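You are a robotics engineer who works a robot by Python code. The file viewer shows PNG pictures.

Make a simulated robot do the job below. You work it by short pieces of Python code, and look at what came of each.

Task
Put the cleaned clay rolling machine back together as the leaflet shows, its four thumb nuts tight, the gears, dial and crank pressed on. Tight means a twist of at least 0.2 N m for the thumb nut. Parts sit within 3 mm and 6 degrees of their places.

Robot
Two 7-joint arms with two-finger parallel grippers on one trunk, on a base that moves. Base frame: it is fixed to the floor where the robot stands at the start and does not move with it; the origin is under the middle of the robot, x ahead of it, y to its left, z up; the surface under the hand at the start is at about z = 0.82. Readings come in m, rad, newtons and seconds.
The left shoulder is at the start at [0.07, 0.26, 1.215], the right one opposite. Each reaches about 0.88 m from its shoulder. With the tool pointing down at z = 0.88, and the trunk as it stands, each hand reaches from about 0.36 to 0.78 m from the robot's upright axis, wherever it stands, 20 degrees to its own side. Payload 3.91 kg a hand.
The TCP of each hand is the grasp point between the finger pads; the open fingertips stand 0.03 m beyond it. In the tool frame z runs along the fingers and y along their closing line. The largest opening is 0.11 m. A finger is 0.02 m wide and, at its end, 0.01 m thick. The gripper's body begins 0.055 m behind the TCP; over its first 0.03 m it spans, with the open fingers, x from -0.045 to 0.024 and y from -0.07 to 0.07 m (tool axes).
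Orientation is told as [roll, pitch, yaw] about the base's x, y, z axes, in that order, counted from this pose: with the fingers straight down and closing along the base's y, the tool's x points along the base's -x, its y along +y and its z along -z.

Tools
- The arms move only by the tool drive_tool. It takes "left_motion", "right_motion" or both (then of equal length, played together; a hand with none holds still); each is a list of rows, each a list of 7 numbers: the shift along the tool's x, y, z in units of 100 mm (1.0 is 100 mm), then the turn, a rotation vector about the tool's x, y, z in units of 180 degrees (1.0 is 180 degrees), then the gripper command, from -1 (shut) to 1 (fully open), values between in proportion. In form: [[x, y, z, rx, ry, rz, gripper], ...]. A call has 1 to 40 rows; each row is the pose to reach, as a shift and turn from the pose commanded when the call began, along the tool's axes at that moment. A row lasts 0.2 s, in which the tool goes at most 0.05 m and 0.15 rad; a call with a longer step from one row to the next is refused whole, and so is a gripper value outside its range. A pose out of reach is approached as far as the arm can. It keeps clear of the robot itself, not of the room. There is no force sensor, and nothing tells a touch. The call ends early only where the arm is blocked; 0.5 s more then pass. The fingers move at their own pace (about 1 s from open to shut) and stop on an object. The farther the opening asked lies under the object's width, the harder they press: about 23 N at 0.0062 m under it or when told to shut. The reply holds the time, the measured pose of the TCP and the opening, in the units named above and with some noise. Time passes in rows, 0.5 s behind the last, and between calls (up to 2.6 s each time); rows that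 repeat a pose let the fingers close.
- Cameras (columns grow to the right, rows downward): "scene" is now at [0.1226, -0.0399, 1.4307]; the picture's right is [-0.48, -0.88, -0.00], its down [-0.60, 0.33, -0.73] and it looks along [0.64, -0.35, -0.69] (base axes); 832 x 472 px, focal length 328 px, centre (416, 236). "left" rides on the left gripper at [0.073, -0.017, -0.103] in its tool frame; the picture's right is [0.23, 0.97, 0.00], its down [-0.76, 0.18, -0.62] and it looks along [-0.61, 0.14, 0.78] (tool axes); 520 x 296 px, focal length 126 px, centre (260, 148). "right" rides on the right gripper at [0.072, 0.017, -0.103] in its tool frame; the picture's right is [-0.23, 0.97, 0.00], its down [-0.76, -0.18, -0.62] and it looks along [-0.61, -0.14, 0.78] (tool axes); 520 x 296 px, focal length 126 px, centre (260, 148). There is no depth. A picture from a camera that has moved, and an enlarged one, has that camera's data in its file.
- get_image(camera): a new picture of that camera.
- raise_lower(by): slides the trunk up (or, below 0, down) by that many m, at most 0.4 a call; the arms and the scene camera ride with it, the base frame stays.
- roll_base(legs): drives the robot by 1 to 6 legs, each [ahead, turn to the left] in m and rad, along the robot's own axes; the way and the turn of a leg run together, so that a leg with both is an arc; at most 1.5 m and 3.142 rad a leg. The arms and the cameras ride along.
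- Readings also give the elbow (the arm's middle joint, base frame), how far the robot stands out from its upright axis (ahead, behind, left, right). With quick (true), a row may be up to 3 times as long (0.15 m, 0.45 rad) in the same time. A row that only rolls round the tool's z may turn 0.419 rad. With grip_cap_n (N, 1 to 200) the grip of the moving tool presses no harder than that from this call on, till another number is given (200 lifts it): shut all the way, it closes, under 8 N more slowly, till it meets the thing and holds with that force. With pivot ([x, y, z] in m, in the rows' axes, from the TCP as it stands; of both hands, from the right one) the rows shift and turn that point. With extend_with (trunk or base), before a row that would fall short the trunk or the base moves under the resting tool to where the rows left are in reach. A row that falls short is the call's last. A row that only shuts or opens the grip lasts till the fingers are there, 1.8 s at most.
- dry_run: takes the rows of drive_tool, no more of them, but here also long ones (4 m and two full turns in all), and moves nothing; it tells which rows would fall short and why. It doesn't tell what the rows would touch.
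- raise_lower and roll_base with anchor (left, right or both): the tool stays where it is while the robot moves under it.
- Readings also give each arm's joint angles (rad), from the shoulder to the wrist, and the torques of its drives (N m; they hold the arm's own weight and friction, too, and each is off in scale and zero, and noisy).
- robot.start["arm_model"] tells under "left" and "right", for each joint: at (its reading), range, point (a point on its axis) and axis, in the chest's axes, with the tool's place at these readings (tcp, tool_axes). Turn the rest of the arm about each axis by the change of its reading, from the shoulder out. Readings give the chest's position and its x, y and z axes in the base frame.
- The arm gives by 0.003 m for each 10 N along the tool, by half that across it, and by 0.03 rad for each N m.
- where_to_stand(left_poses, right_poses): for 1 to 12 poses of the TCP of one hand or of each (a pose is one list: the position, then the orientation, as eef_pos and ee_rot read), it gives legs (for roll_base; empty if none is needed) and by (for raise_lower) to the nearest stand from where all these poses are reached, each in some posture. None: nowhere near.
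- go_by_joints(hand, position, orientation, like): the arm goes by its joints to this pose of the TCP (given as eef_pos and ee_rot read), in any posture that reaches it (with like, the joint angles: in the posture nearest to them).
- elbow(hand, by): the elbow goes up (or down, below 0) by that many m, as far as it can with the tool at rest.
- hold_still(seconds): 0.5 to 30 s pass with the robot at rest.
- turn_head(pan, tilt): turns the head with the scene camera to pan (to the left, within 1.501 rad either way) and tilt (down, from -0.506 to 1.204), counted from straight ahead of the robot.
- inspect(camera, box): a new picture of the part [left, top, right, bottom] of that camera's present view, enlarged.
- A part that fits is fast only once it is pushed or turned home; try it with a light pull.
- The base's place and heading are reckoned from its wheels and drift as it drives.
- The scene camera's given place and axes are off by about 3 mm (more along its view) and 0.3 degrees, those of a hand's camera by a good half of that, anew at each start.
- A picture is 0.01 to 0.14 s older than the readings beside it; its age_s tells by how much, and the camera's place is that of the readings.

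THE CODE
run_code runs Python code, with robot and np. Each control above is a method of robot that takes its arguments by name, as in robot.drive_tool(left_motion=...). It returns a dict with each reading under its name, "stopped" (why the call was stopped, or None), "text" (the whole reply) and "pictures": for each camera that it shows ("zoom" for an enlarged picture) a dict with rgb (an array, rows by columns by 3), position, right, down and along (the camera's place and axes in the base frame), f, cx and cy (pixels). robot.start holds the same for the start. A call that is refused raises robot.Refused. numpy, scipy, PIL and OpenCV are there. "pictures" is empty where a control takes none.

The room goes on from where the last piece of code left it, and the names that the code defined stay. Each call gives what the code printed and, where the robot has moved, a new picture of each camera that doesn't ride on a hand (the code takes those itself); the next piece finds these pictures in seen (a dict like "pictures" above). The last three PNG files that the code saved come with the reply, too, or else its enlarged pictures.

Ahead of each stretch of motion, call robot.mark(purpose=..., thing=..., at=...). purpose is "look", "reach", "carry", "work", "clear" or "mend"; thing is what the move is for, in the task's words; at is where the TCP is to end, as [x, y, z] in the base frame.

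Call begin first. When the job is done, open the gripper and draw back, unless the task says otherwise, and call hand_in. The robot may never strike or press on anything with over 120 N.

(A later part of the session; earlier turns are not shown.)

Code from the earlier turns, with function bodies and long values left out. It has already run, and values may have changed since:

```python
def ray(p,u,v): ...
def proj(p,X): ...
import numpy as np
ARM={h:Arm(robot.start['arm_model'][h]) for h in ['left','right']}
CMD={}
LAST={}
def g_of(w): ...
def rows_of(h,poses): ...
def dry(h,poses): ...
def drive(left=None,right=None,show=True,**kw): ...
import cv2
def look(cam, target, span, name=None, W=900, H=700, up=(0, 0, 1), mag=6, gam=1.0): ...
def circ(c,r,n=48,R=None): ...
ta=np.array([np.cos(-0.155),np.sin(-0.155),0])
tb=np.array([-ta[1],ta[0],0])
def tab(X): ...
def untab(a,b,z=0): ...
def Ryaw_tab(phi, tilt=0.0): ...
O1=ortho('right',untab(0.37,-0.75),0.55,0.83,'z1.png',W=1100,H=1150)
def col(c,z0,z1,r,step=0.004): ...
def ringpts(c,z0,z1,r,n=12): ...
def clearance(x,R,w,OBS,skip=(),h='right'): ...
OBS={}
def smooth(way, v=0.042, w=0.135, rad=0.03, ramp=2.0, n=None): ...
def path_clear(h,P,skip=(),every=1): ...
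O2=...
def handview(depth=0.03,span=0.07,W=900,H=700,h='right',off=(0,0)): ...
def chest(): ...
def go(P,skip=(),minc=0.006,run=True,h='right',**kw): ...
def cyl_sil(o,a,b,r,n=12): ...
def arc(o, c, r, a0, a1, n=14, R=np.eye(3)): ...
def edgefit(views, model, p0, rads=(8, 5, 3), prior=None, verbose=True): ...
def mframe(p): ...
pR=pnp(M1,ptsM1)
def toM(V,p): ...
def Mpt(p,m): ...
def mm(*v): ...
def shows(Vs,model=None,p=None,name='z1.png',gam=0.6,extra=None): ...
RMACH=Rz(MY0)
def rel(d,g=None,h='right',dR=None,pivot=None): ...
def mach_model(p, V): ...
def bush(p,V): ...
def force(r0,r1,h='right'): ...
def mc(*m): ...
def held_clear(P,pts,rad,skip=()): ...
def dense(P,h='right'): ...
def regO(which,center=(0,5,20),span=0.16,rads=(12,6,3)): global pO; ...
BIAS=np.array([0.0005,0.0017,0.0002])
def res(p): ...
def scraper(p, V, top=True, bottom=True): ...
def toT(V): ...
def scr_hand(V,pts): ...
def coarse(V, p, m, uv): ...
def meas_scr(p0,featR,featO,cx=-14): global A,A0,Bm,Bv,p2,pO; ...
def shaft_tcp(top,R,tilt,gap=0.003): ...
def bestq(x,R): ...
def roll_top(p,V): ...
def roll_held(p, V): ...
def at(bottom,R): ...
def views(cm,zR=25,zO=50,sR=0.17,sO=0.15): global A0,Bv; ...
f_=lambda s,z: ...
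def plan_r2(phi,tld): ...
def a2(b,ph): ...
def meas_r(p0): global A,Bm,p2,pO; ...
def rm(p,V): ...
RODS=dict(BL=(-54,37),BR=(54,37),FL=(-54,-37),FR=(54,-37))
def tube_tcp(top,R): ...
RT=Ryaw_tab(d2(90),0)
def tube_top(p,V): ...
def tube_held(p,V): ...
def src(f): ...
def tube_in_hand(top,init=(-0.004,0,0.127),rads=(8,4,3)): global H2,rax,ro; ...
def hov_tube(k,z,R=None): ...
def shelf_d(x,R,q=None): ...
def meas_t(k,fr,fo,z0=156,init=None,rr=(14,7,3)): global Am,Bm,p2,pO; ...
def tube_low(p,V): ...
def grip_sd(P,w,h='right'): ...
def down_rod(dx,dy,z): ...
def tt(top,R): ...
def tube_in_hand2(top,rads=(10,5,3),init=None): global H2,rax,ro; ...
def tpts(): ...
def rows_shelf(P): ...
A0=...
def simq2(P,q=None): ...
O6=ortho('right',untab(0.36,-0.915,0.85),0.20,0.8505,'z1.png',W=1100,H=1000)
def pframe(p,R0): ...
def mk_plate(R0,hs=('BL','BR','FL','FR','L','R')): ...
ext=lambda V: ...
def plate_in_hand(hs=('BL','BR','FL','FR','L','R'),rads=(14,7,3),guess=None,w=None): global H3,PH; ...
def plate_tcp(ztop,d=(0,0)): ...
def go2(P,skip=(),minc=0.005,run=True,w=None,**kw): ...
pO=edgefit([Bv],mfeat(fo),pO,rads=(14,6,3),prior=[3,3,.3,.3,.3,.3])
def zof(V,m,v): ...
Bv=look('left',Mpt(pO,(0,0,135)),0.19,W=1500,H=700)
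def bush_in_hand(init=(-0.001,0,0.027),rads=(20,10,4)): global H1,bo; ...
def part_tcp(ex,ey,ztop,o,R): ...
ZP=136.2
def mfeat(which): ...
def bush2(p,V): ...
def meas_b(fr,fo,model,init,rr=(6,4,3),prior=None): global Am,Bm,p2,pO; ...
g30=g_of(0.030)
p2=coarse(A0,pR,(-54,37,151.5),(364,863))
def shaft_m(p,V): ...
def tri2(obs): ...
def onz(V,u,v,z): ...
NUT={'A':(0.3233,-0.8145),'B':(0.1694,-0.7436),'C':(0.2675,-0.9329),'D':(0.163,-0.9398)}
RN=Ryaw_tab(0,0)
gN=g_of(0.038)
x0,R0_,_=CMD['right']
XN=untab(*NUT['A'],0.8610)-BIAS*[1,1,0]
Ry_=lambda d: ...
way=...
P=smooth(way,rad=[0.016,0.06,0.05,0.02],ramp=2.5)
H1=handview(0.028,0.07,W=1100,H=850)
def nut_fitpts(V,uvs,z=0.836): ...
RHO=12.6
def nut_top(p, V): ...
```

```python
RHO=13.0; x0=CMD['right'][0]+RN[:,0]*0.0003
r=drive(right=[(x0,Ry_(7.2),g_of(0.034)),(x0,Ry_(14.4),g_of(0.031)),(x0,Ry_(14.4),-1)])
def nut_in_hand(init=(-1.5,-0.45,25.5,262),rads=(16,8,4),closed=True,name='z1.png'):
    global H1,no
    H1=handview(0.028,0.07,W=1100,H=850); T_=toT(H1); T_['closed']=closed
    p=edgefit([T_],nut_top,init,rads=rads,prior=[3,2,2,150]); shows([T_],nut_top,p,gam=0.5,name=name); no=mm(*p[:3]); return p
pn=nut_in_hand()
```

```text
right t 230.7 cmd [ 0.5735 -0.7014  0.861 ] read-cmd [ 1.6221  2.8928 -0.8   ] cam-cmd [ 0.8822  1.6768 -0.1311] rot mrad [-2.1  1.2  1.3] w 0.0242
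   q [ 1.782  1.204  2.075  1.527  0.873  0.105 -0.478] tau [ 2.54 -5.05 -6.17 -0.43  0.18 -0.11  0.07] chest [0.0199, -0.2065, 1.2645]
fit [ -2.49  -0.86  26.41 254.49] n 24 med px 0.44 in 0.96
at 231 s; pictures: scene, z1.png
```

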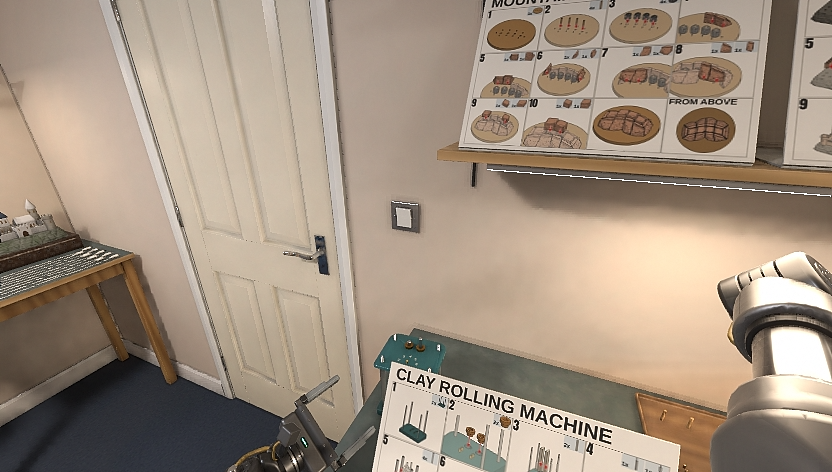

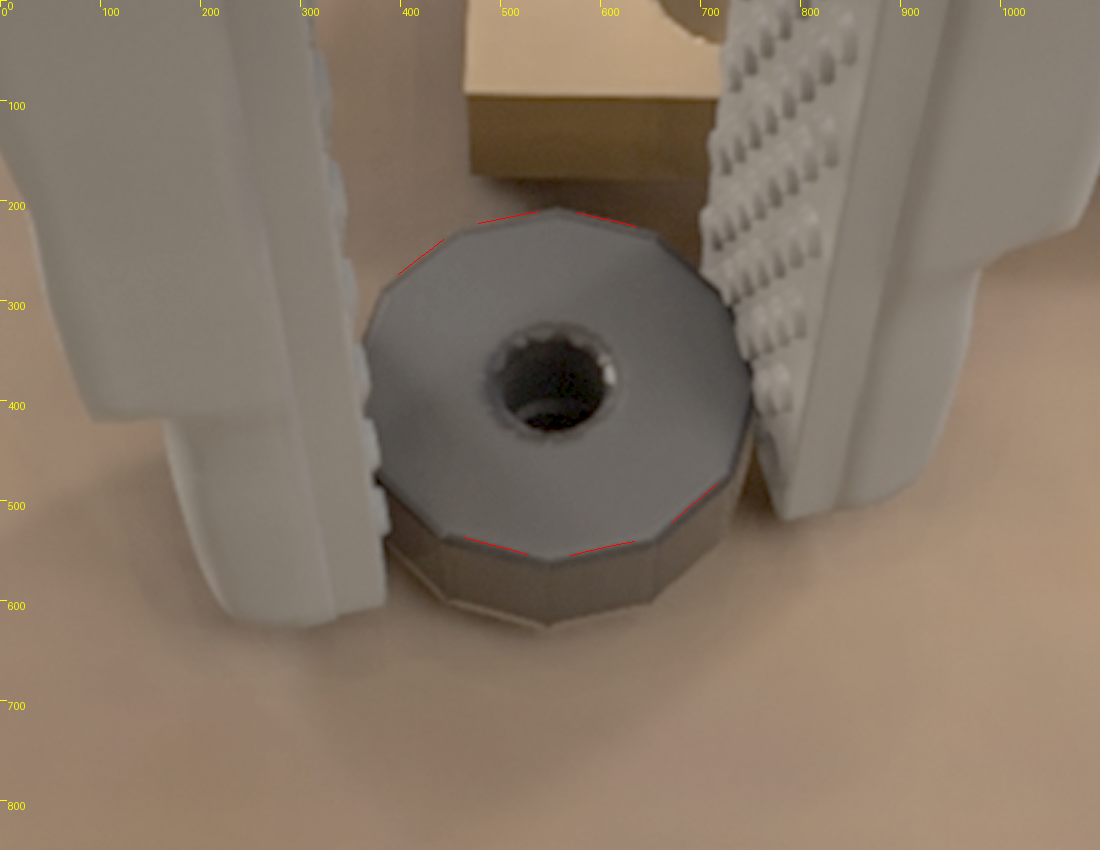

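```python
def j7c(x,q=None,ph=None):
    # phi (deg) at which J7 would be 0, upright tool, following my IK from the present posture
    pass
def path_j7(pts,j7a,j7b,g,v=0.042,rad=0.04,ramp=2.5,hold=(1,2)):
    # upright path through pts; the roll is spread evenly in joint 7 between the held first and last rows
    cp,cR=chest(); R0=CMD['right'][1]; ph0=np.arctan2(R0[:,0]@tb,R0[:,0]@ta)
    for n in range(0,41):
        P=smooth([(p_,R0,g) for p_ in pts],v=v,rad=rad,ramp=ramp,n=n); N=len(P)
        if N<n: continue
        q=np.array(LAST['right_joint angles']); cs=[]; ph=ph0; last=CMD['right'][0]
        for x,_,_ in P:
            q,e=ARM['right'].ik(cR.T@(x-cp),cR.T@Ryaw_tab(ph,0),q,marg=0); cs.append(q[6]+ph); ph+=q[6]; q[6]=0
        phe=cs[-1]-j7b; M=N-hold[0]-hold[1]
        k=np.arange(M)+.5; sp=np.minimum(1,np.minimum(k,M-k)/1.5); u=np.r_[np.zeros(hold[0]),np.cumsum(sp)/sp.sum(),np.ones(hold[1])]
        phs=ph0+(phe-ph0)*u
        if abs(np.diff(np.r_[ph0,phs])).max()<0.147:
            j7=np.array(cs)-phs
            return [(x,Ryaw_tab(p_,0),g) for (x,_,_),p_ in zip(P,phs)],np.degrees(phe),j7
    return None
for k in RODS:
    for zt in (164,148):
        X=mc(*RODS[k],zt+24.5); cl=[(clearance(X,Ry_(p_),0.033,OBS,skip=('top','r'+k,'u'+k)),p_) for p_ in range(-100,280,10)]
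        print(k,zt,min(cl),min([(clearance(X,Ry_(p_),0.033,{'l':OBS['leaf']}),p_) for p_ in range(-100,280,10)]),bestq(X,RT),shelf_d(X,RT)[0])
Xh=mc(-54+0.8,-37+1.8,167+24.5); x0=CMD['right'][0]
pts=[x0,x0+[0,0,0.07],untab(0.345,-0.55,1.02),untab(0.33,-0.25,1.055),Xh+[0,0,0.02],Xh]
P,phe,j7=path_j7(pts,None,-2.87,-1,rad=[0.04,0.08,0.06,0.012]); print(len(P),phe,np.round(j7,2))
go2(P,run=False)
```

```text
BL 164 ((0.012, 'roL', 'tip'), 10) ((0.0896, 'l', 'cam'), 220) (np.float64(0.22), array([ 1.79, -0.02,  2.35,  0.75,  1.16,  0.7 ,  0.15])) 0.061
BL 148 ((0.0037, 'ubL', 'tip'), 10) ((0.0835, 'l', 'cam'), 220) (np.float64(0.24), array([ 1.75, -0.02,  2.33,  0.73,  1.16,  0.67,  0.16])) 0.077
BR 164 ((0.0094, 'roR', 'tip'), 0) ((0.0804, 'l', 'cam'), 190) (np.float64(0.3), array([ 1.91, -0.1 ,  2.2 ,  1.33,  1.06,  0.46, -0.29])) 0.051
BR 148 ((0.0041, 'ubR', 'tip'), 0) ((0.0738, 'l', 'cam'), 190) (np.float64(0.3), array([ 1.87, -0.1 ,  2.19,  1.32,  1.06,  0.43, -0.29])) 0.066
FL 164 ((0.0292, 'pin', 'tip'), 40) ((0.0371, 'l', 'cam'), 230) (np.float64(0.15), array([ 1.94, -0.25,  2.4 ,  1.25,  0.97,  0.56, -0.07])) 0.101
FL 148 ((0.0201, 'sL', 'tip'), 10) ((0.0251, 'l', 'cam'), 230) (np.float64(0.15), array([ 1.9 , -0.25,  2.38,  1.24,  0.97,  0.53, -0.06])) 0.112
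FR 164 ((0.0285, 'leaf', 'cam'), 190) ((0.0285, 'l', 'cam'), 190) (np.float64(0.16), array([ 2.04, -0.24,  2.36,  1.67,  0.87,  0.39, -0.44])) 0.097
FR 148 ((0.014, 'leaf', 'cam'), 190) ((0.014, 'l', 'cam'), 190) (np.float64(0.16), array([ 2.  , -0.24,  2.35,  1.66,  0.87,  0.36, -0.43])) 0.107
33 253.57797872267713 [-0.48 -0.52 -0.66 -0.81 -0.95 -1.09 -1.22 -1.34 -1.46 -1.57 -1.67 -1.77 -1.86 -1.95 -2.03 -2.1  -2.17 -2.24 -2.3  -2.36 -2.42 -2.47 -2.53 -2.58 -2.64 -2.7
 -2.75 -2.81 -2.87 -2.92 -2.88 -2.87 -2.87]
33 rows (0.0113, 'strip', 'tip', 0) {'q': array([ 1.74, -0.33,  1.87,  1.08,  1.43,  0.26, -2.65]), 'err': np.float64(0.0), 'leaf': np.float64(0.12), 'shelf': np.float64(0.045), 'marg': np.float64(0.0)} right hand would fall short: row 24, 25, 26, 27, 28, 29, 30, 31, 32, 33 (row 24: joint 3, 7 at its end (1 is at the shoulder); short by 0.005 m and 0.489 rad; another posture of the arm reaches the la
NOT RUN
at 231 s; pictures: scene
```

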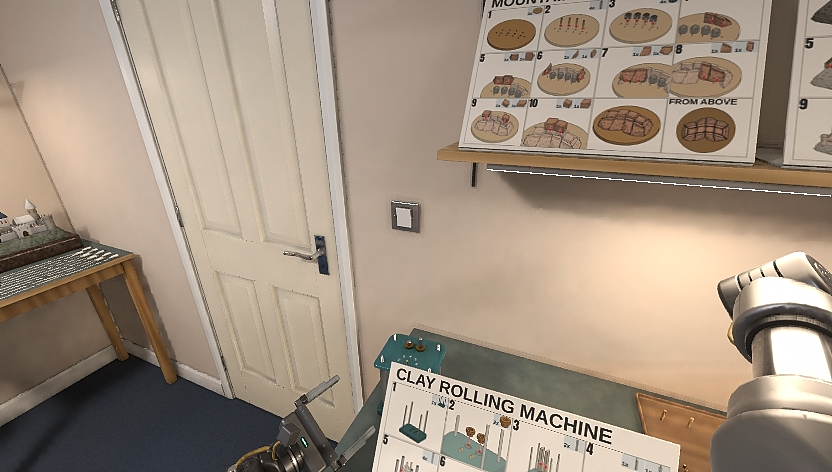

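```python
print(dry('right',P))
Xa=Xh+[0,0,0.02]
base=[(x0+[0,0,0.07],Ry_(20),-1),(untab(0.345,-0.55,1.02),Ry_(60),-1),(untab(0.33,-0.25,1.055),Ry_(100),-1),(Xa,Ry_(130),-1)]
for phe in (200,220,235,245,255):
    print(phe,dry('right',base+[(Xa,Ry_(180),-1),(Xh,Ry_(phe),-1)])[:260])
for pe in (-60,-70,-80,-90,-100):
    print(pe,dry('right',base+[(Xh,Ry_(220),-1),(Xh,Ry_(120),-1),(Xh,Ry_(20),-1),(Xh,Ry_(pe),-1)])[:260])
```

```text
right hand would fall short: row 24, 25, 26, 27, 28, 29, 30, 31, 32, 33 (row 24: joint 3, 7 at its end (1 is at the shoulder); short by 0.005 m and 0.489 rad; another posture of the arm reaches the last pose; with extend_with the robot looks for a place from which the rows are in reach)
200 right hand would fall short: row 6 (row 6: joint 3, 7 at its end (1 is at the shoulder); short by 0.004 m and 1.169 rad; another posture of the arm reaches the last pose; with extend_with the robot looks for a place from which the rows are in reach)
220 right hand would fall short: row 6 (row 6: joint 3, 7 at its end (1 is at the shoulder); short by 0.003 m and 0.82 rad; another posture of the arm reaches the last pose; with extend_with the robot looks for a place from which the rows are in reach)
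235 right hand would fall short: row 6 (row 6: joint 3, 7 at its end (1 is at the shoulder); short by 0.003 m and 0.541 rad; another posture of the arm reaches the last pose; with extend_with the robot looks for a place from which the rows are in reach)
245 right hand would fall short: row 6 (row 6: joint 3, 7 at its end (1 is at the shoulder); short by 0.002 m and 0.384 rad; another posture of the arm reaches the last pose; with extend_with the robot looks for a place from which the rows are in reach)
255 right hand would fall short: row 6 (row 6: joint 3, 7 at its end (1 is at the shoulder); short by 0.002 m and 0.192 rad; another posture of the arm reaches the last pose; with extend_with the robot looks for a place from which the rows are in reach)
-60 right hand would fall short: row 5, 6 (row 5: joint 3, 7 at its end (1 is at the shoulder); short by 0.003 m and 0.82 rad; another posture of the arm reaches the last pose; with extend_with the robot looks for a place from which the rows are in reach)
-70 right hand would fall short: row 5, 6 (row 5: joint 3, 7 at its end (1 is at the shoulder); short by 0.003 m and 0.82 rad; another posture of the arm reaches the last pose; with extend_with the robot looks for a place from which the rows are in reach)
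-80 right hand would fall short: row 5, 6 (row 5: joint 3, 7 at its end (1 is at the shoulder); short by 0.003 m and 0.82 rad; another posture of the arm reaches the last pose; with extend_with the robot looks for a place from which the rows are in reach)
-90 right hand would fall short: row 5, 6 (row 5: joint 3, 7 at its end (1 is at the shoulder); short by 0.003 m and 0.82 rad; another posture of the arm reaches the last pose; with extend_with the robot looks for a place from which the rows are in reach)
-100 right hand would fall short: row 5, 6, 8 (row 5: joint 3, 7 at its end (1 is at the shoulder); short by 0.003 m and 0.82 rad; another posture of the arm reaches the last pose; with extend_with the robot looks for a place from which the rows are in reach)
at 231 s; pictures: scene
```

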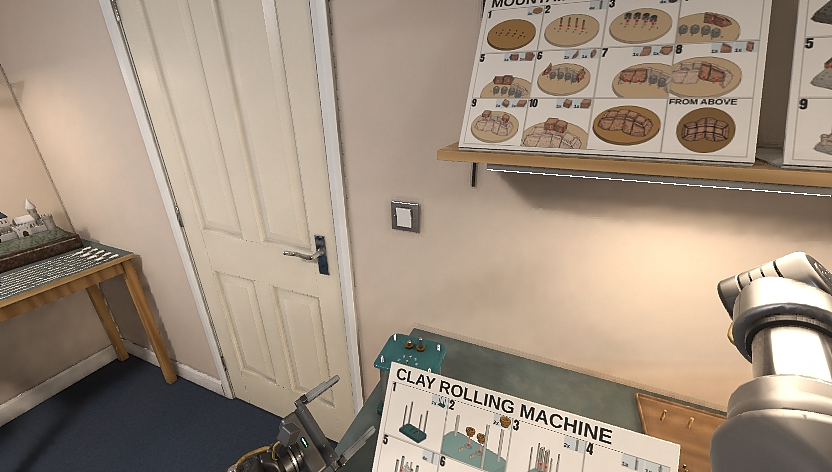

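```python
_rows_old=rows_of
def rows_of(h,poses):
    rs=[list(r_) for r_ in _rows_old(h,poses)]; prev=np.zeros(3)
    for r_ in rs:
        v=np.array(r_[3:6]); n=np.linalg.norm(v)
        if n>1e-9:
            alt=v-2*v/n
            if np.linalg.norm(alt-prev)<np.linalg.norm(v-prev): v=alt
        r_[3:6]=[float(t) for t in v]; prev=v
    return rs
print(np.round(rows_of('right',P)[-1],3))
go2(P,run=False)
for phe in (245,255,262,270):
    print(phe,dry('right',base+[(Xa,Ry_(180),-1),(Xh,Ry_(phe),-1)])[:200])
for pe in (-70,-80,-90,-100):
    print(pe,dry('right',base+[(Xh,Ry_(250),-1),(Xh,Ry_(120),-1),(Xh,Ry_(20),-1),(Xh,Ry_(pe),-1)])[:200])
```

```text
[ 1.672 -7.448 -1.67   0.     0.    -1.329 -1.   ]
33 rows (0.0113, 'strip', 'tip', 0) {'q': array([ 1.74, -0.33,  1.87,  1.08,  1.43,  0.26, -2.65]), 'err': np.float64(0.0), 'leaf': np.float64(0.12), 'shelf': np.float64(0.045), 'marg': np.float64(0.0)} every row is in reach
NOT RUN
245 every row is in reach
255 every row is in reach
262 every row is in reach
270 every row is in reach
-70 every row is in reach
-80 every row is in reach
-90 every row is in reach
-100 right hand would fall short: row 8 (row 8: joint 3, 7 at its end (1 is at the shoulder); short by 0.001 m and 0.122 rad; another posture of the arm reaches the last pose; with extend_with the robot lo
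at 231 s; pictures: scene
```

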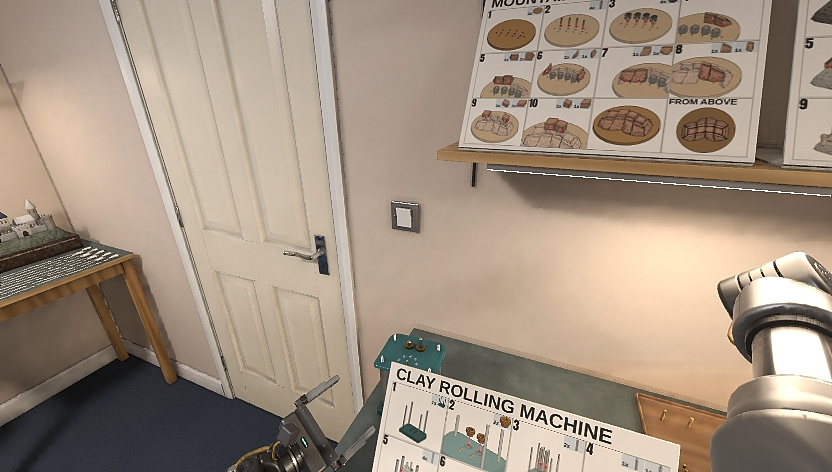

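```python
P,phe,j7=path_j7(pts,None,-2.81,-1,rad=[0.04,0.08,0.06,0.012]); print(len(P),phe)
hc=held_clear(dense(P)[3:],[no+[0,0,0.006]],0.014,skip=('rFL',)); print(hc)
robot.mark(purpose='carry',thing='thumb nut',at=[float(v) for v in Xh])
r=go2(P); PHI=phe
views(RODS['FL'],zR=145,zO=155,sR=0.14,sO=0.09); shows([A0,Bv])
Bw=look('left',Mpt(pO,(-54,-37,215)),0.30,'z2.png',W=1000,H=700)
```

```text
33 250.14023195189216
(0.0093, 'top', 119)
33 rows (0.0113, 'strip', 'tip', 0) {'q': array([ 1.74, -0.33,  1.88,  1.08,  1.42,  0.26, -2.59]), 'err': np.float64(0.0), 'leaf': np.float64(0.12), 'shelf': np.float64(0.045), 'marg': np.float64(0.01)} every row is in reach
right t 237.8 cmd [0.6683 0.056  1.028 ] read-cmd [1.5341 3.0529 0.7615] cam-cmd [-0.4212  2.7727  1.2063] rot mrad [ 3.4  0.9 -3.7] w 0.0242
   q [ 1.829 -0.302  2.107  1.14   1.251  0.412 -2.679] tau [26.35 -0.49 -6.34 -1.82  0.15 -0.13  0.02] chest [0.0206, -0.2061, 1.2648]
at 238 s; pictures: scene, z1.png, z2.png
```

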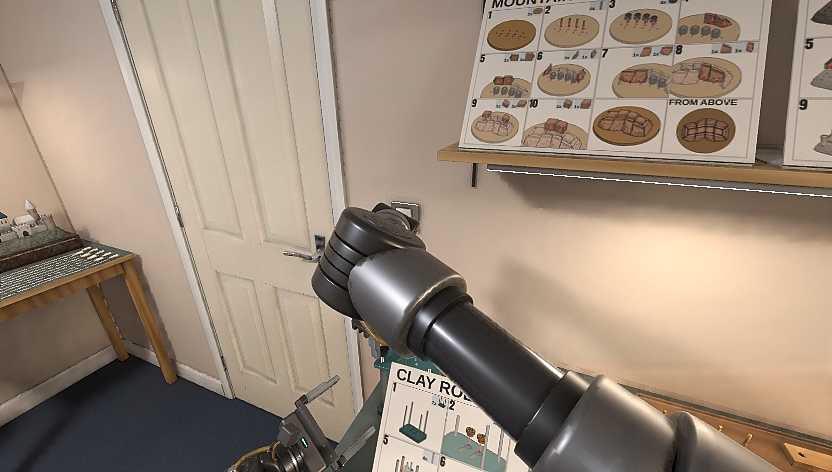

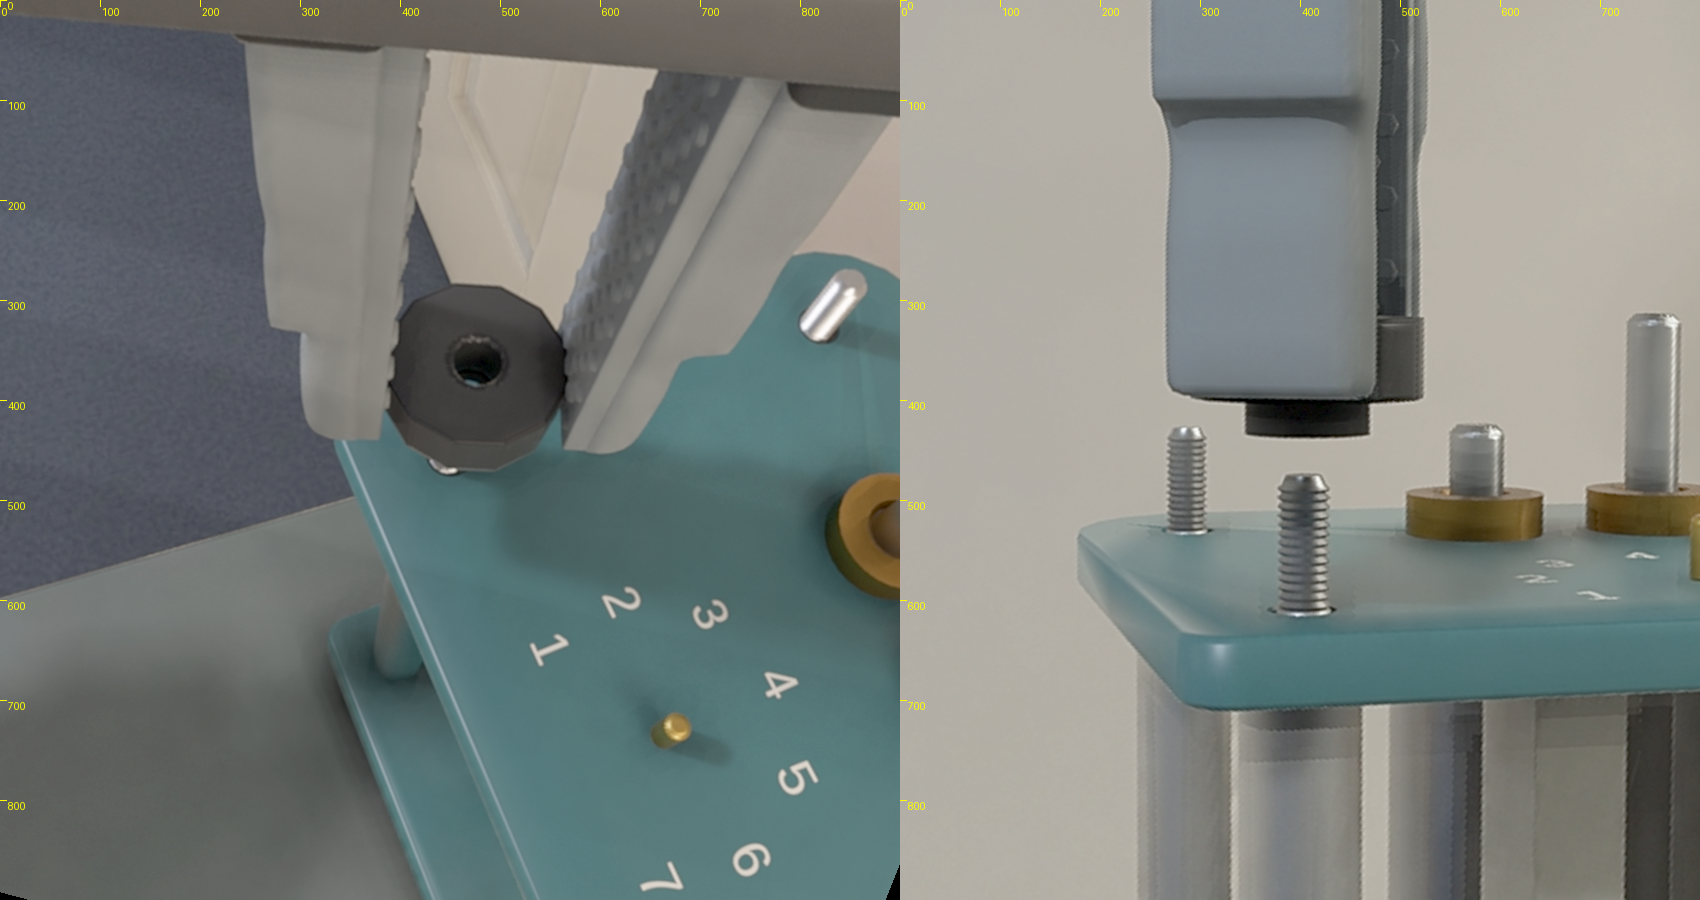

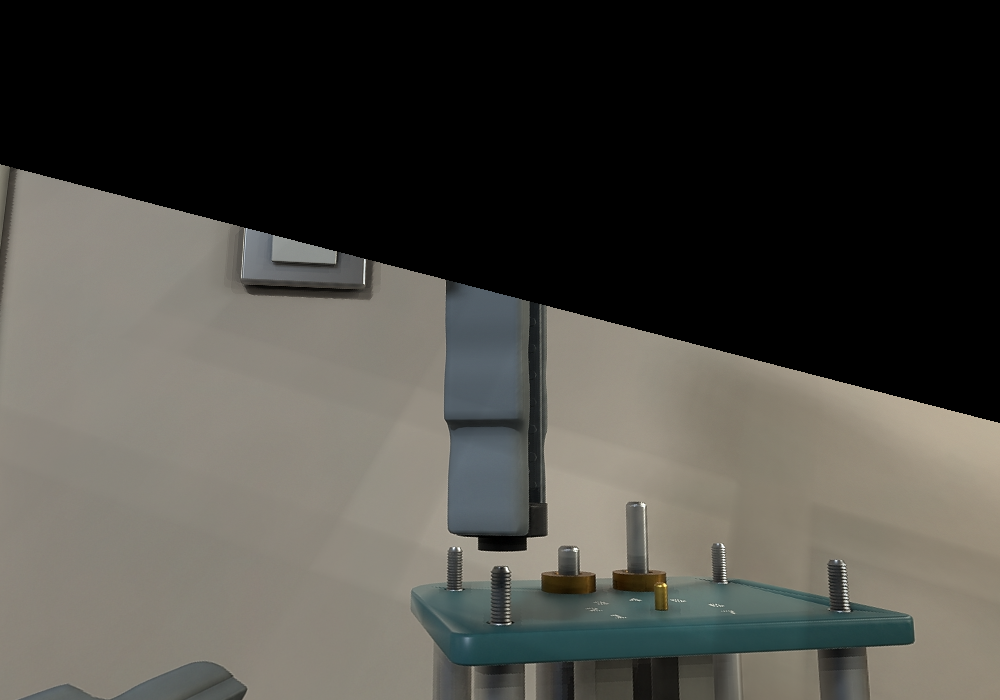

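```python
_mf6=mfeat
def mfeat(which):
    base=_mf6([w for w in which if w[0] not in 'UE'])
    def model(p,V):
        c,R=mframe(p); Ls=base(p,V); o=V['position']; f=lambda *m:c+R@mm(*m)
        for w in which:
            if w[0]=='U': Ls.append(arc(o,f(-14 if w[1]=='L' else 14,25,ZP+6),0.010,100,260,12,R)); Ls.append(arc(o,f(-14 if w[1]=='L' else 14,25,ZP),0.010,-70,70,12,R))
        return Ls
    return model
def nut_m(p,V):
    c=mm(*p[:3]); o=V['position']; z=mm(0,0,1)
    if V['cam']=='right':
        t=p[3]*1e-3+np.arange(13)*np.pi/6; Vx=c-z*.3+0.0129*np.c_[np.cos(t),np.sin(t),0*t]; Ls=[]; ty=RMACH.T@CMD['right'][1][:,1]
        for i in range(12):
            if abs(((Vx[i]+Vx[i+1])/2-c)@ty)<0.0095: Ls.append(Vx[i]+np.linspace(.2,.8,4)[:,None]*(Vx[i+1]-Vx[i]))
        return Ls
    return [arc(o,c-z*13,0.007,-50,50,8)]+cyl_sil(o,c-z*12.3,c-z*10.3,0.007,5)
def vang():
    tx=RMACH.T@CMD['right'][1][:,0]; return (np.arctan2(tx[1],tx[0])+np.pi/12)*1e3
A0=look('right',Mpt(pR,(-35,-15,145)),0.16,W=1100,H=900,up=-CMD['right'][1][:,0]); shows([A0],mfeat(['TBL','HBL','P','UL','HFL']),pR)
```

```text
at 238 s; pictures: z1.png
```

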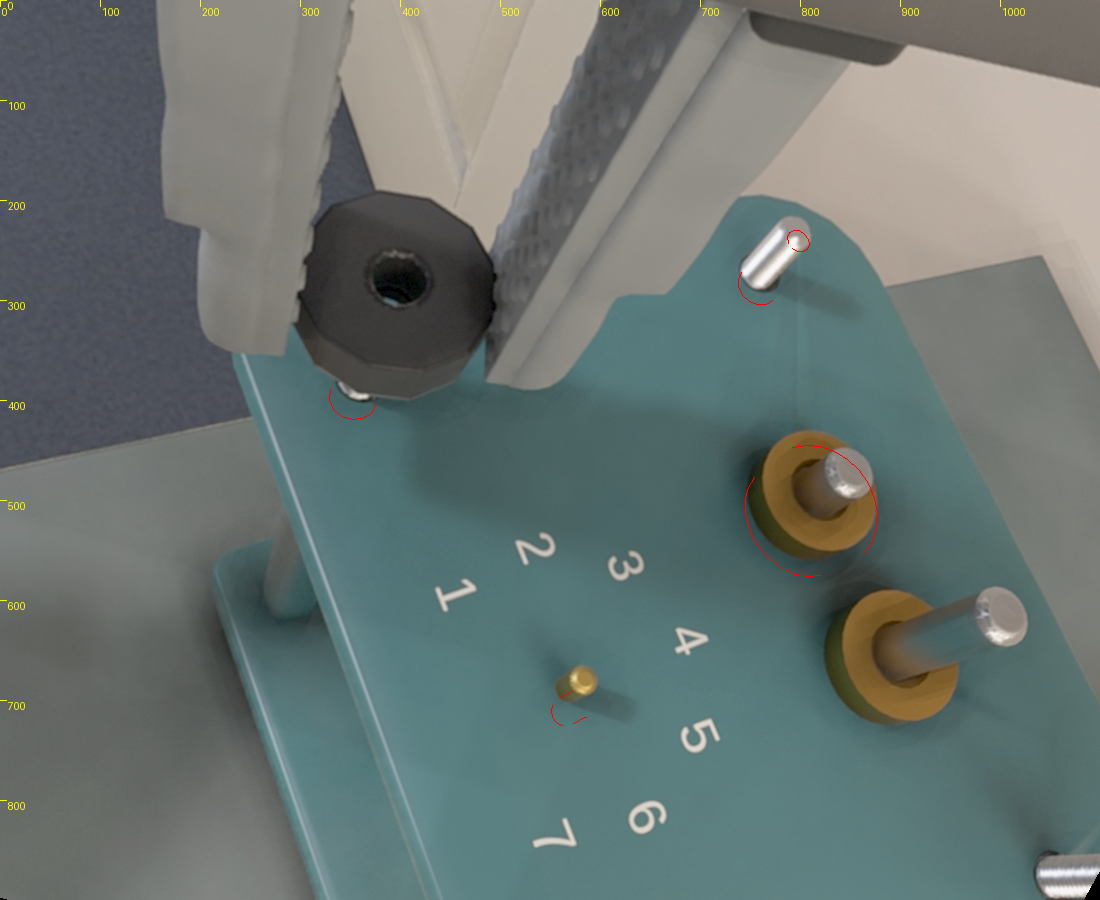

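```python
def autoreg(V,model,p0,span=6,step=0.4,dz=(0,)):
    S=cv2.GaussianBlur(np.sqrt(V['rgb'].astype(np.float32)/255),(0,0),1.8); gx=cv2.Sobel(S,cv2.CV_32F,1,0); gy=cv2.Sobel(S,cv2.CV_32F,0,1)
    Ls=model(np.array(p0,float),V); N=[]
    for L in Ls:
        uv=proj(V,L); t=np.gradient(uv,axis=0); t/=np.linalg.norm(t,axis=1)[:,None]+1e-9; N.append(np.c_[-t[:,1],t[:,0]])
    X=np.vstack(Ls); N=np.vstack(N); best=(-1,None); H,W=S.shape[:2]
    for z in dz:
      for dx in np.arange(-span,span+.01,step):
        for dy in np.arange(-span,span+.01,step):
            uv=np.round(proj(V,X+mm(dx,dy,z))-0.5).astype(int); ok=(uv[:,0]>=0)&(uv[:,0]<W)&(uv[:,1]>=0)&(uv[:,1]<H); u=uv[ok]
            g=np.linalg.norm(gx[u[:,1],u[:,0]]*N[ok,:1]+gy[u[:,1],u[:,0]]*N[ok,1:],axis=1); s=np.sqrt(np.minimum(g,0.25)).sum()
            if s>best[0]: best=(s,(dx,dy,z))
    p=np.array(p0,float); p[:3]+=best[1]; return p
def meas_n(k,fr,fo,ztop,model=None):
    global p2
    p2=autoreg(A0,mfeat(fr),[1.4,-1.0,-3.5,*pR[3:]])
    xy=RODS[k] if isinstance(k,str) else k
    return meas_b(fr,fo,model or nut_m,[*xy,ztop,vang()],prior=[3,3,3,30],rr=(5,3))
pt=meas_n('FL',['TBL','HBL','P','UL','UR'],['rFL139:148','rBL139:148'],168.5)
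```

```text
fit [ 3.6   0.96 -4.21  1.82 -0.91  2.41] n 77 med px 0.52 in 1.0
fit [ 2.34 -0.71 -2.93  0.99  2.68  0.37] n 38 med px 0.29 in 1.0
fit [ -53.96  -37.23  169.38 -146.69] n 39 med px 0.38 in 1.0
at 238 s; pictures: z2.png, z1.png
```

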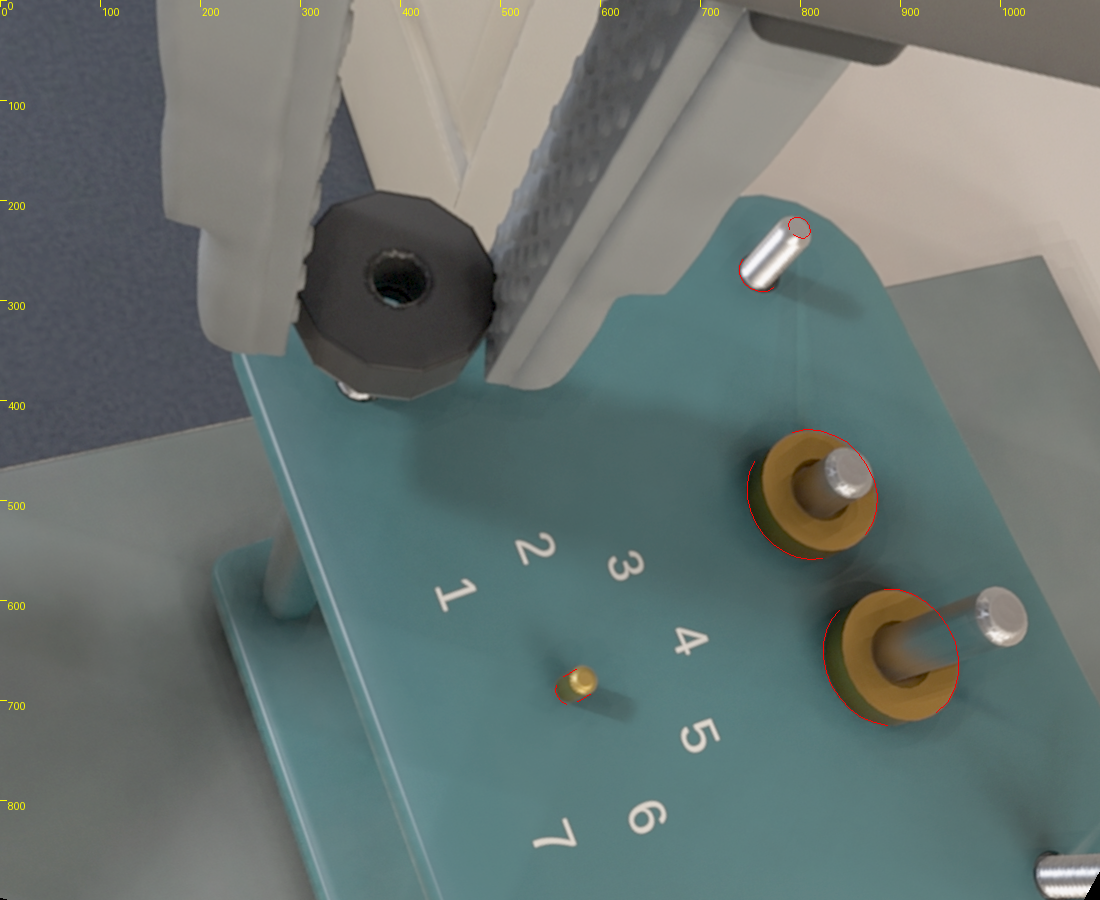

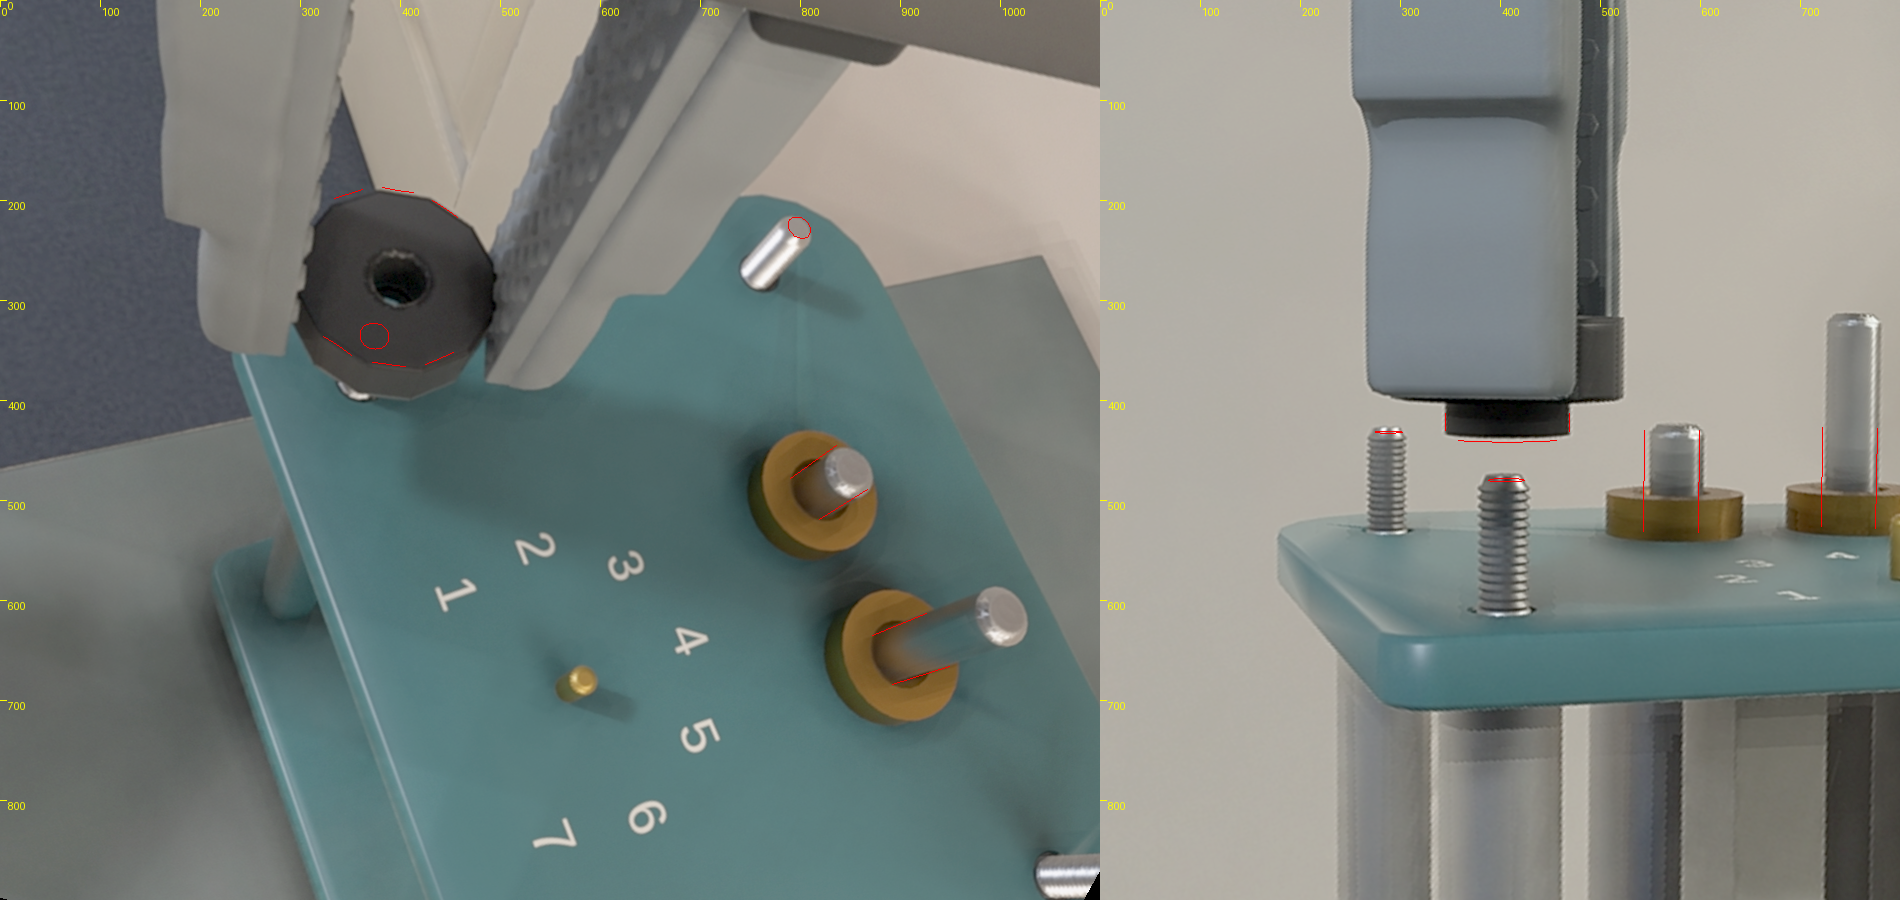

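```python
r0=dict(LAST); rH=dict(LAST); XH_=CMD['right'][0].copy()
P=[rel([-0.3,0.2,-z]) for z in (2,4.5,6.5,7.8)]
r=drive(right=P); print(force(r0,r))
def side(k,z=150,span=0.05,name=None,W=700,H=700):
    V=look('left',Mpt(pO,(*RODS[k],z)),span,W=W,H=H); return V
B1_=side('FL'); shows([B1_],gam=0.5)
```

```text
right t 238.9 cmd [0.6685 0.0563 1.0202] read-cmd [-0.1927  3.6725 -0.5385] cam-cmd [-1.7468  2.7431  0.6883] rot mrad [ 2.3  4.  -2.4] w 0.0242
   q [ 1.815 -0.3    2.107  1.136  1.244  0.4   -2.681] tau [25.54  0.78 -6.77 -1.68 -0.19  0.14  0.04] chest [0.0207, -0.2058, 1.2647]
(array([ 1.3,  1.6, -1.3]), array([-0.03, -0.  , -0.01]))
at 239 s; pictures: scene, z1.png
```

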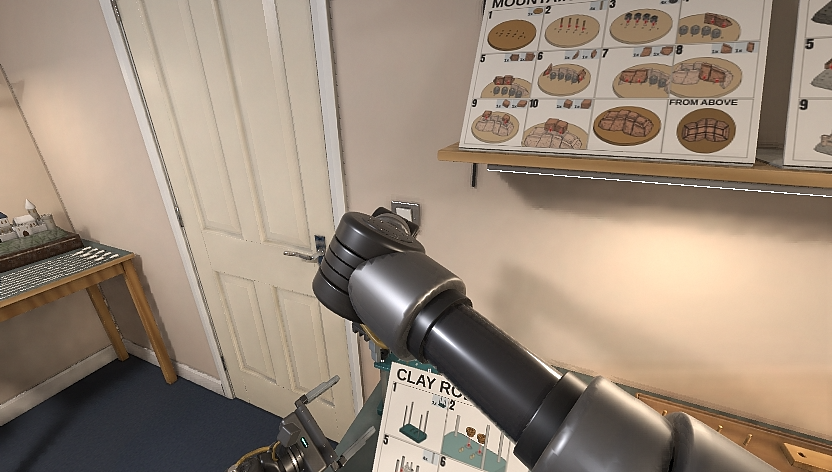

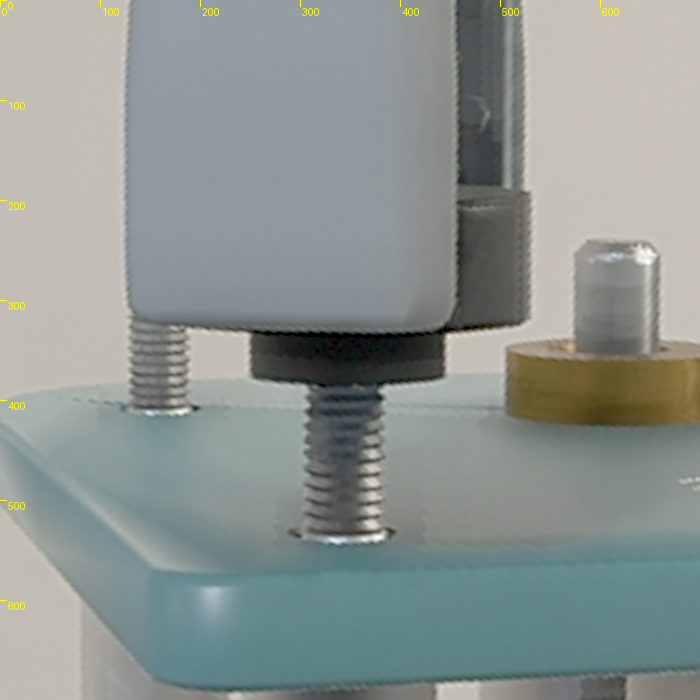

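```python
def gap(k,init,V=None,show_=True,name='z1.png'):
    # height of the nut's collar over the plate, from the side camera
    V=V or side(k,z=146); Vm=toM(V,pO); xy=RODS[k]
    def m(p,W):
        o=W['position']; return [arc(o,mm(xy[0]+p[1],xy[1],ZP+p[0]),0.007,-60,60,12)]
    best=None
    S=cv2.GaussianBlur(np.sqrt(V['rgb'].astype(np.float32).mean(2)/255),(0,0),1.2); gy=np.gradient(S,axis=0); hs=np.arange(max(-1.5,init-3),init+3,0.03); sc=[]
    for h_ in hs:
        L=np.vstack([arc(Vm['position'],mm(*xy,ZP+h_),0.007,a,b,8) for a,b in ((-65,-32),(32,65))]); uv=proj(Vm,L)-.5
        sc.append(cv2.remap(gy,uv[:,0][None].astype(np.float32),uv[:,1][None].astype(np.float32),cv2.INTER_LINEAR).mean())
    h_=hs[int(np.argmax(sc))]
    if show_: shows([Vm],m,[h_,0],gam=0.5,name=name,extra=lambda W:[circ(mm(*xy,ZP),.0036)])
    return round(float(h_),2)
print(gap('FL',11.5,B1_,name='z2.png'))
r=drive(right=[rel([0,0,-1.5]),rel([0,0,-3])]); print(force(rH,r),gap('FL',9.5))
```

```text
12.07
right t 239.6 cmd [0.6685 0.0563 1.0172] read-cmd [-0.8927  3.0725  0.2615] cam-cmd [-2.9645  1.3028  1.0062] rot mrad [ 1.6  2.9 -1.9] w 0.0242
   q [ 1.81  -0.302  2.105  1.138  1.241  0.396 -2.683] tau [25.26  0.4  -7.   -1.5  -0.29  0.11  0.05] chest [0.0204, -0.2058, 1.2648]
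(array([ 1. ,  1.7, -1.8]), array([ 0.02, -0.03, -0.02])) 9.44
at 240 s; pictures: scene, z2.png, z1.png
```

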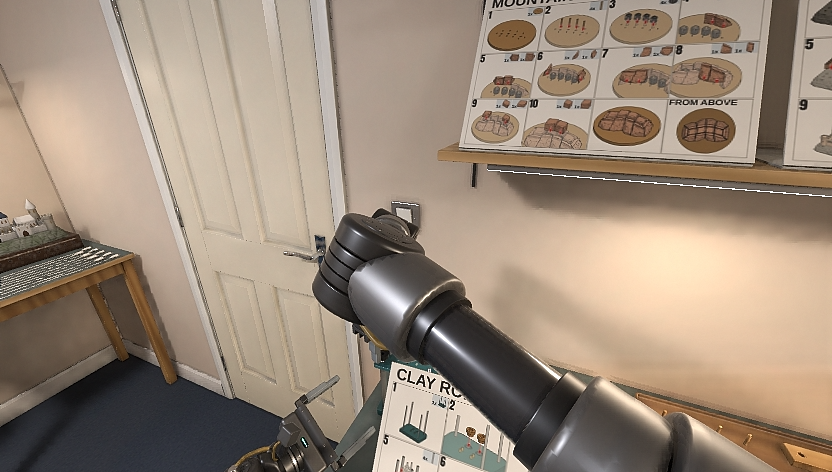

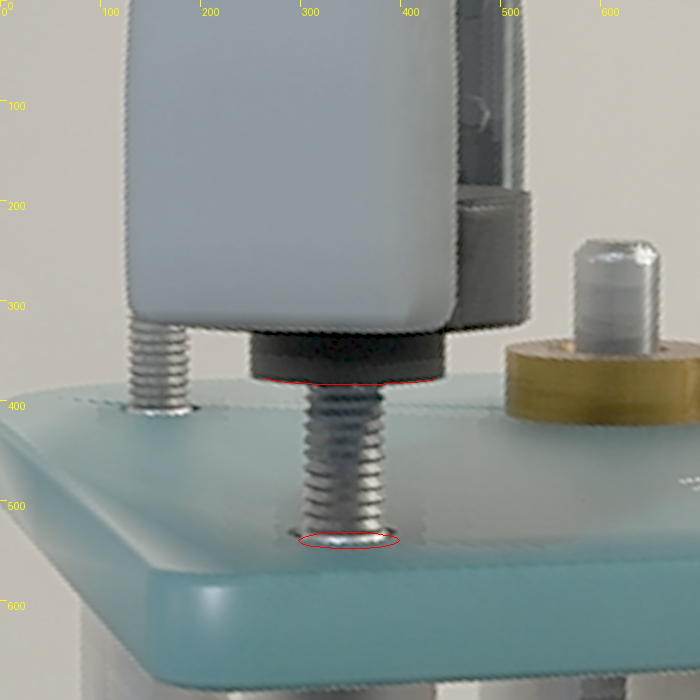

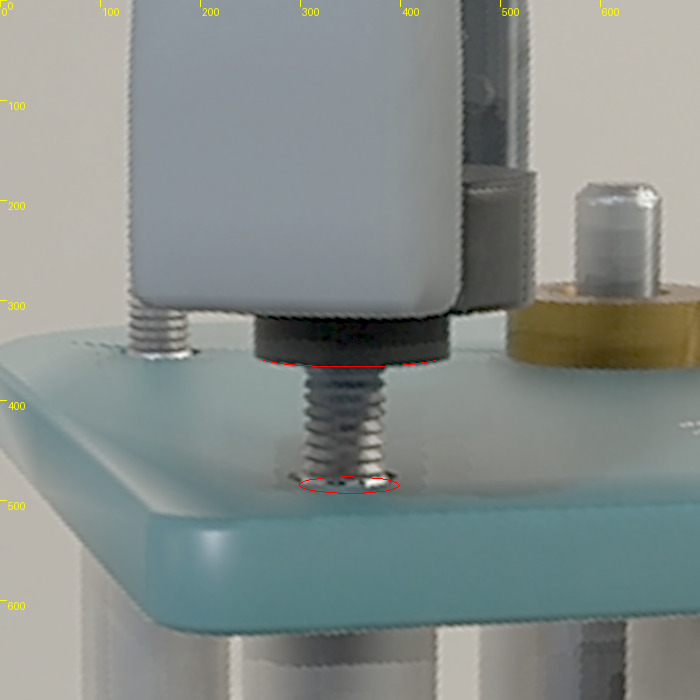

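```python
_mf7=mfeat
def mfeat(which):
    base=_mf7([w for w in which if w[0] not in 'F'])
    def model(p,V):
        c,R=mframe(p); Ls=base(p,V)
        for w in which:
            if w=='F': Ls.append(np.array([c+R@mm(x_,-52,128.3) for x_ in np.linspace(-62,62,30)]))
        return Ls
    return model
def regL(fo=('F','uFL110:121','uFR110:121','P')):
    global pO
    V=look('left',Mpt(pO,(0,-37,135)),0.16,W=1300,H=500); pO=edgefit([V],mfeat(list(fo)),pO,rads=(8,4,3),prior=[2,2,2,.2,.2,.2]); return V
r=drive(right=[rel([-0.3,0,-1.5]),rel([-0.4,0,-3])]); print(force(rH,r))
V=regL(); shows([V],mfeat(['F','uFL110:121','uFR110:121','P','HFL','HFR','TFR','TBR']),pO,name='z2.png'); print(gap('FL',6.5))
```

```text
right t 240.4 cmd [0.6685 0.0567 1.0142] read-cmd [0.5705 3.0742 0.0615] cam-cmd [-0.9156  2.8324  0.2034] rot mrad [ 0.2  1.4 -2.4] w 0.0242
   q [ 1.805 -0.302  2.105  1.136  1.237  0.393 -2.681] tau [25.51  0.   -6.31 -2.1  -0.07 -0.08  0.07] chest [0.0206, -0.206, 1.2647]
(array([-0.1,  0.9, -1.5]), array([-0.01, -0.03, -0.04]))
fit [-0.82  1.08 -1.76  0.98  2.68  0.37] n 92 med px 0.58 in 1.0
5.99
at 240 s; pictures: scene, z2.png, z1.png
```

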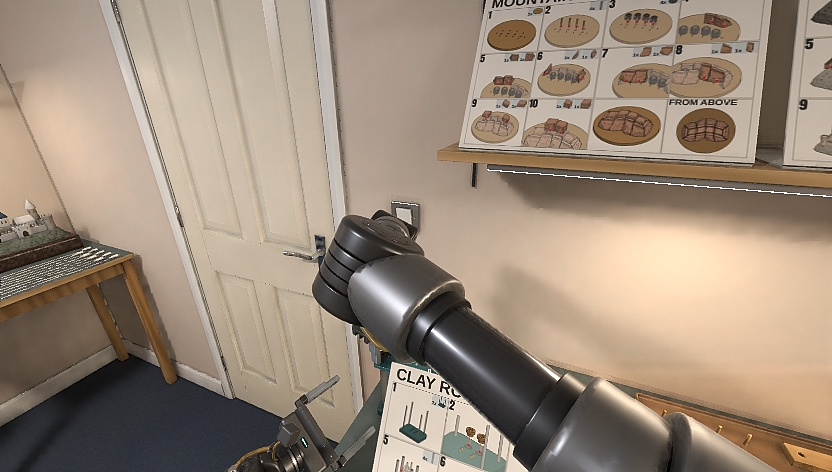

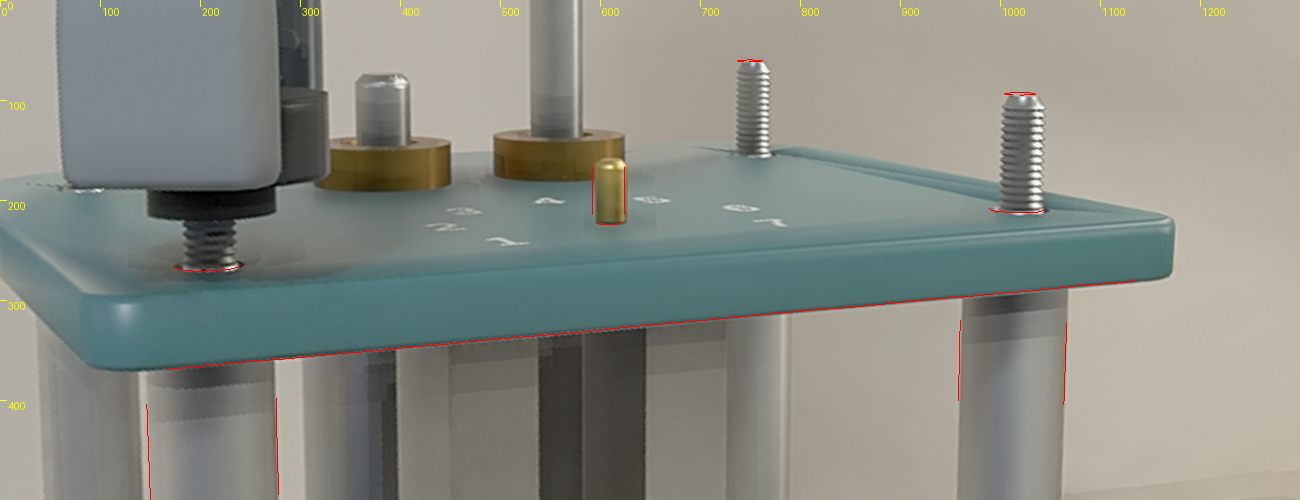

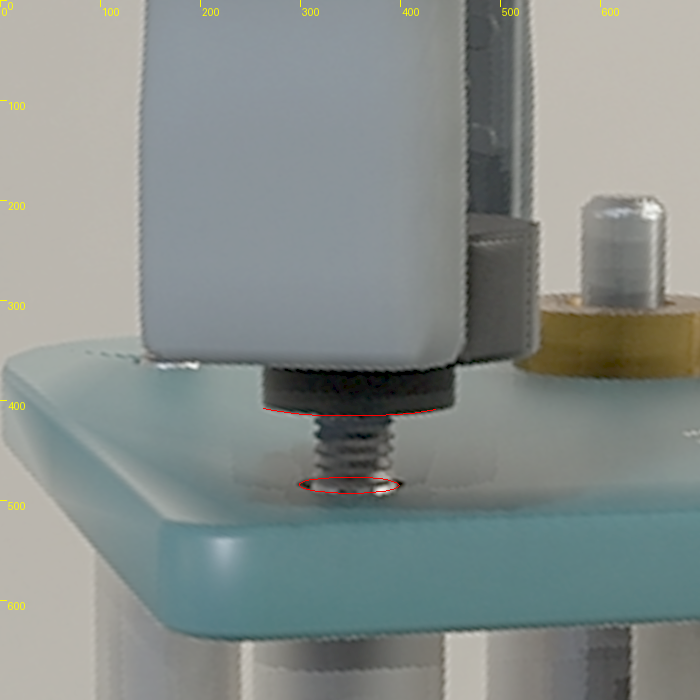

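```python
r=drive(right=[rel([-0.2,0,-1.8]),rel([-0.2,0,-3.5])]); print(force(rH,r))
V=regL(); print(gap('FL',3.5))
H1=handview(0.028,0.06,W=800,H=700); shows([H1],gam=0.45,name='z2.png')
```

```text
right t 241.0 cmd [0.6685 0.0569 1.0107] read-cmd [-0.0479  2.9751  1.5615] cam-cmd [-1.6886  3.0964  3.0141] rot mrad [ 2.2 -0.7 -1.2] w 0.0242
   q [ 1.799 -0.302  2.105  1.133  1.234  0.391 -2.679] tau [24.15 -0.04 -5.84 -1.98 -0.09 -0.14  0.13] chest [0.0203, -0.2062, 1.2648]
(array([-0.4,  0.9, -4. ]), array([-0.01, -0.04, -0.09]))
fit [-0.95  1.12 -1.69  0.98  2.69  0.37] n 92 med px 0.5 in 1.0
3.8
at 241 s; pictures: scene, z1.png, z2.png
```

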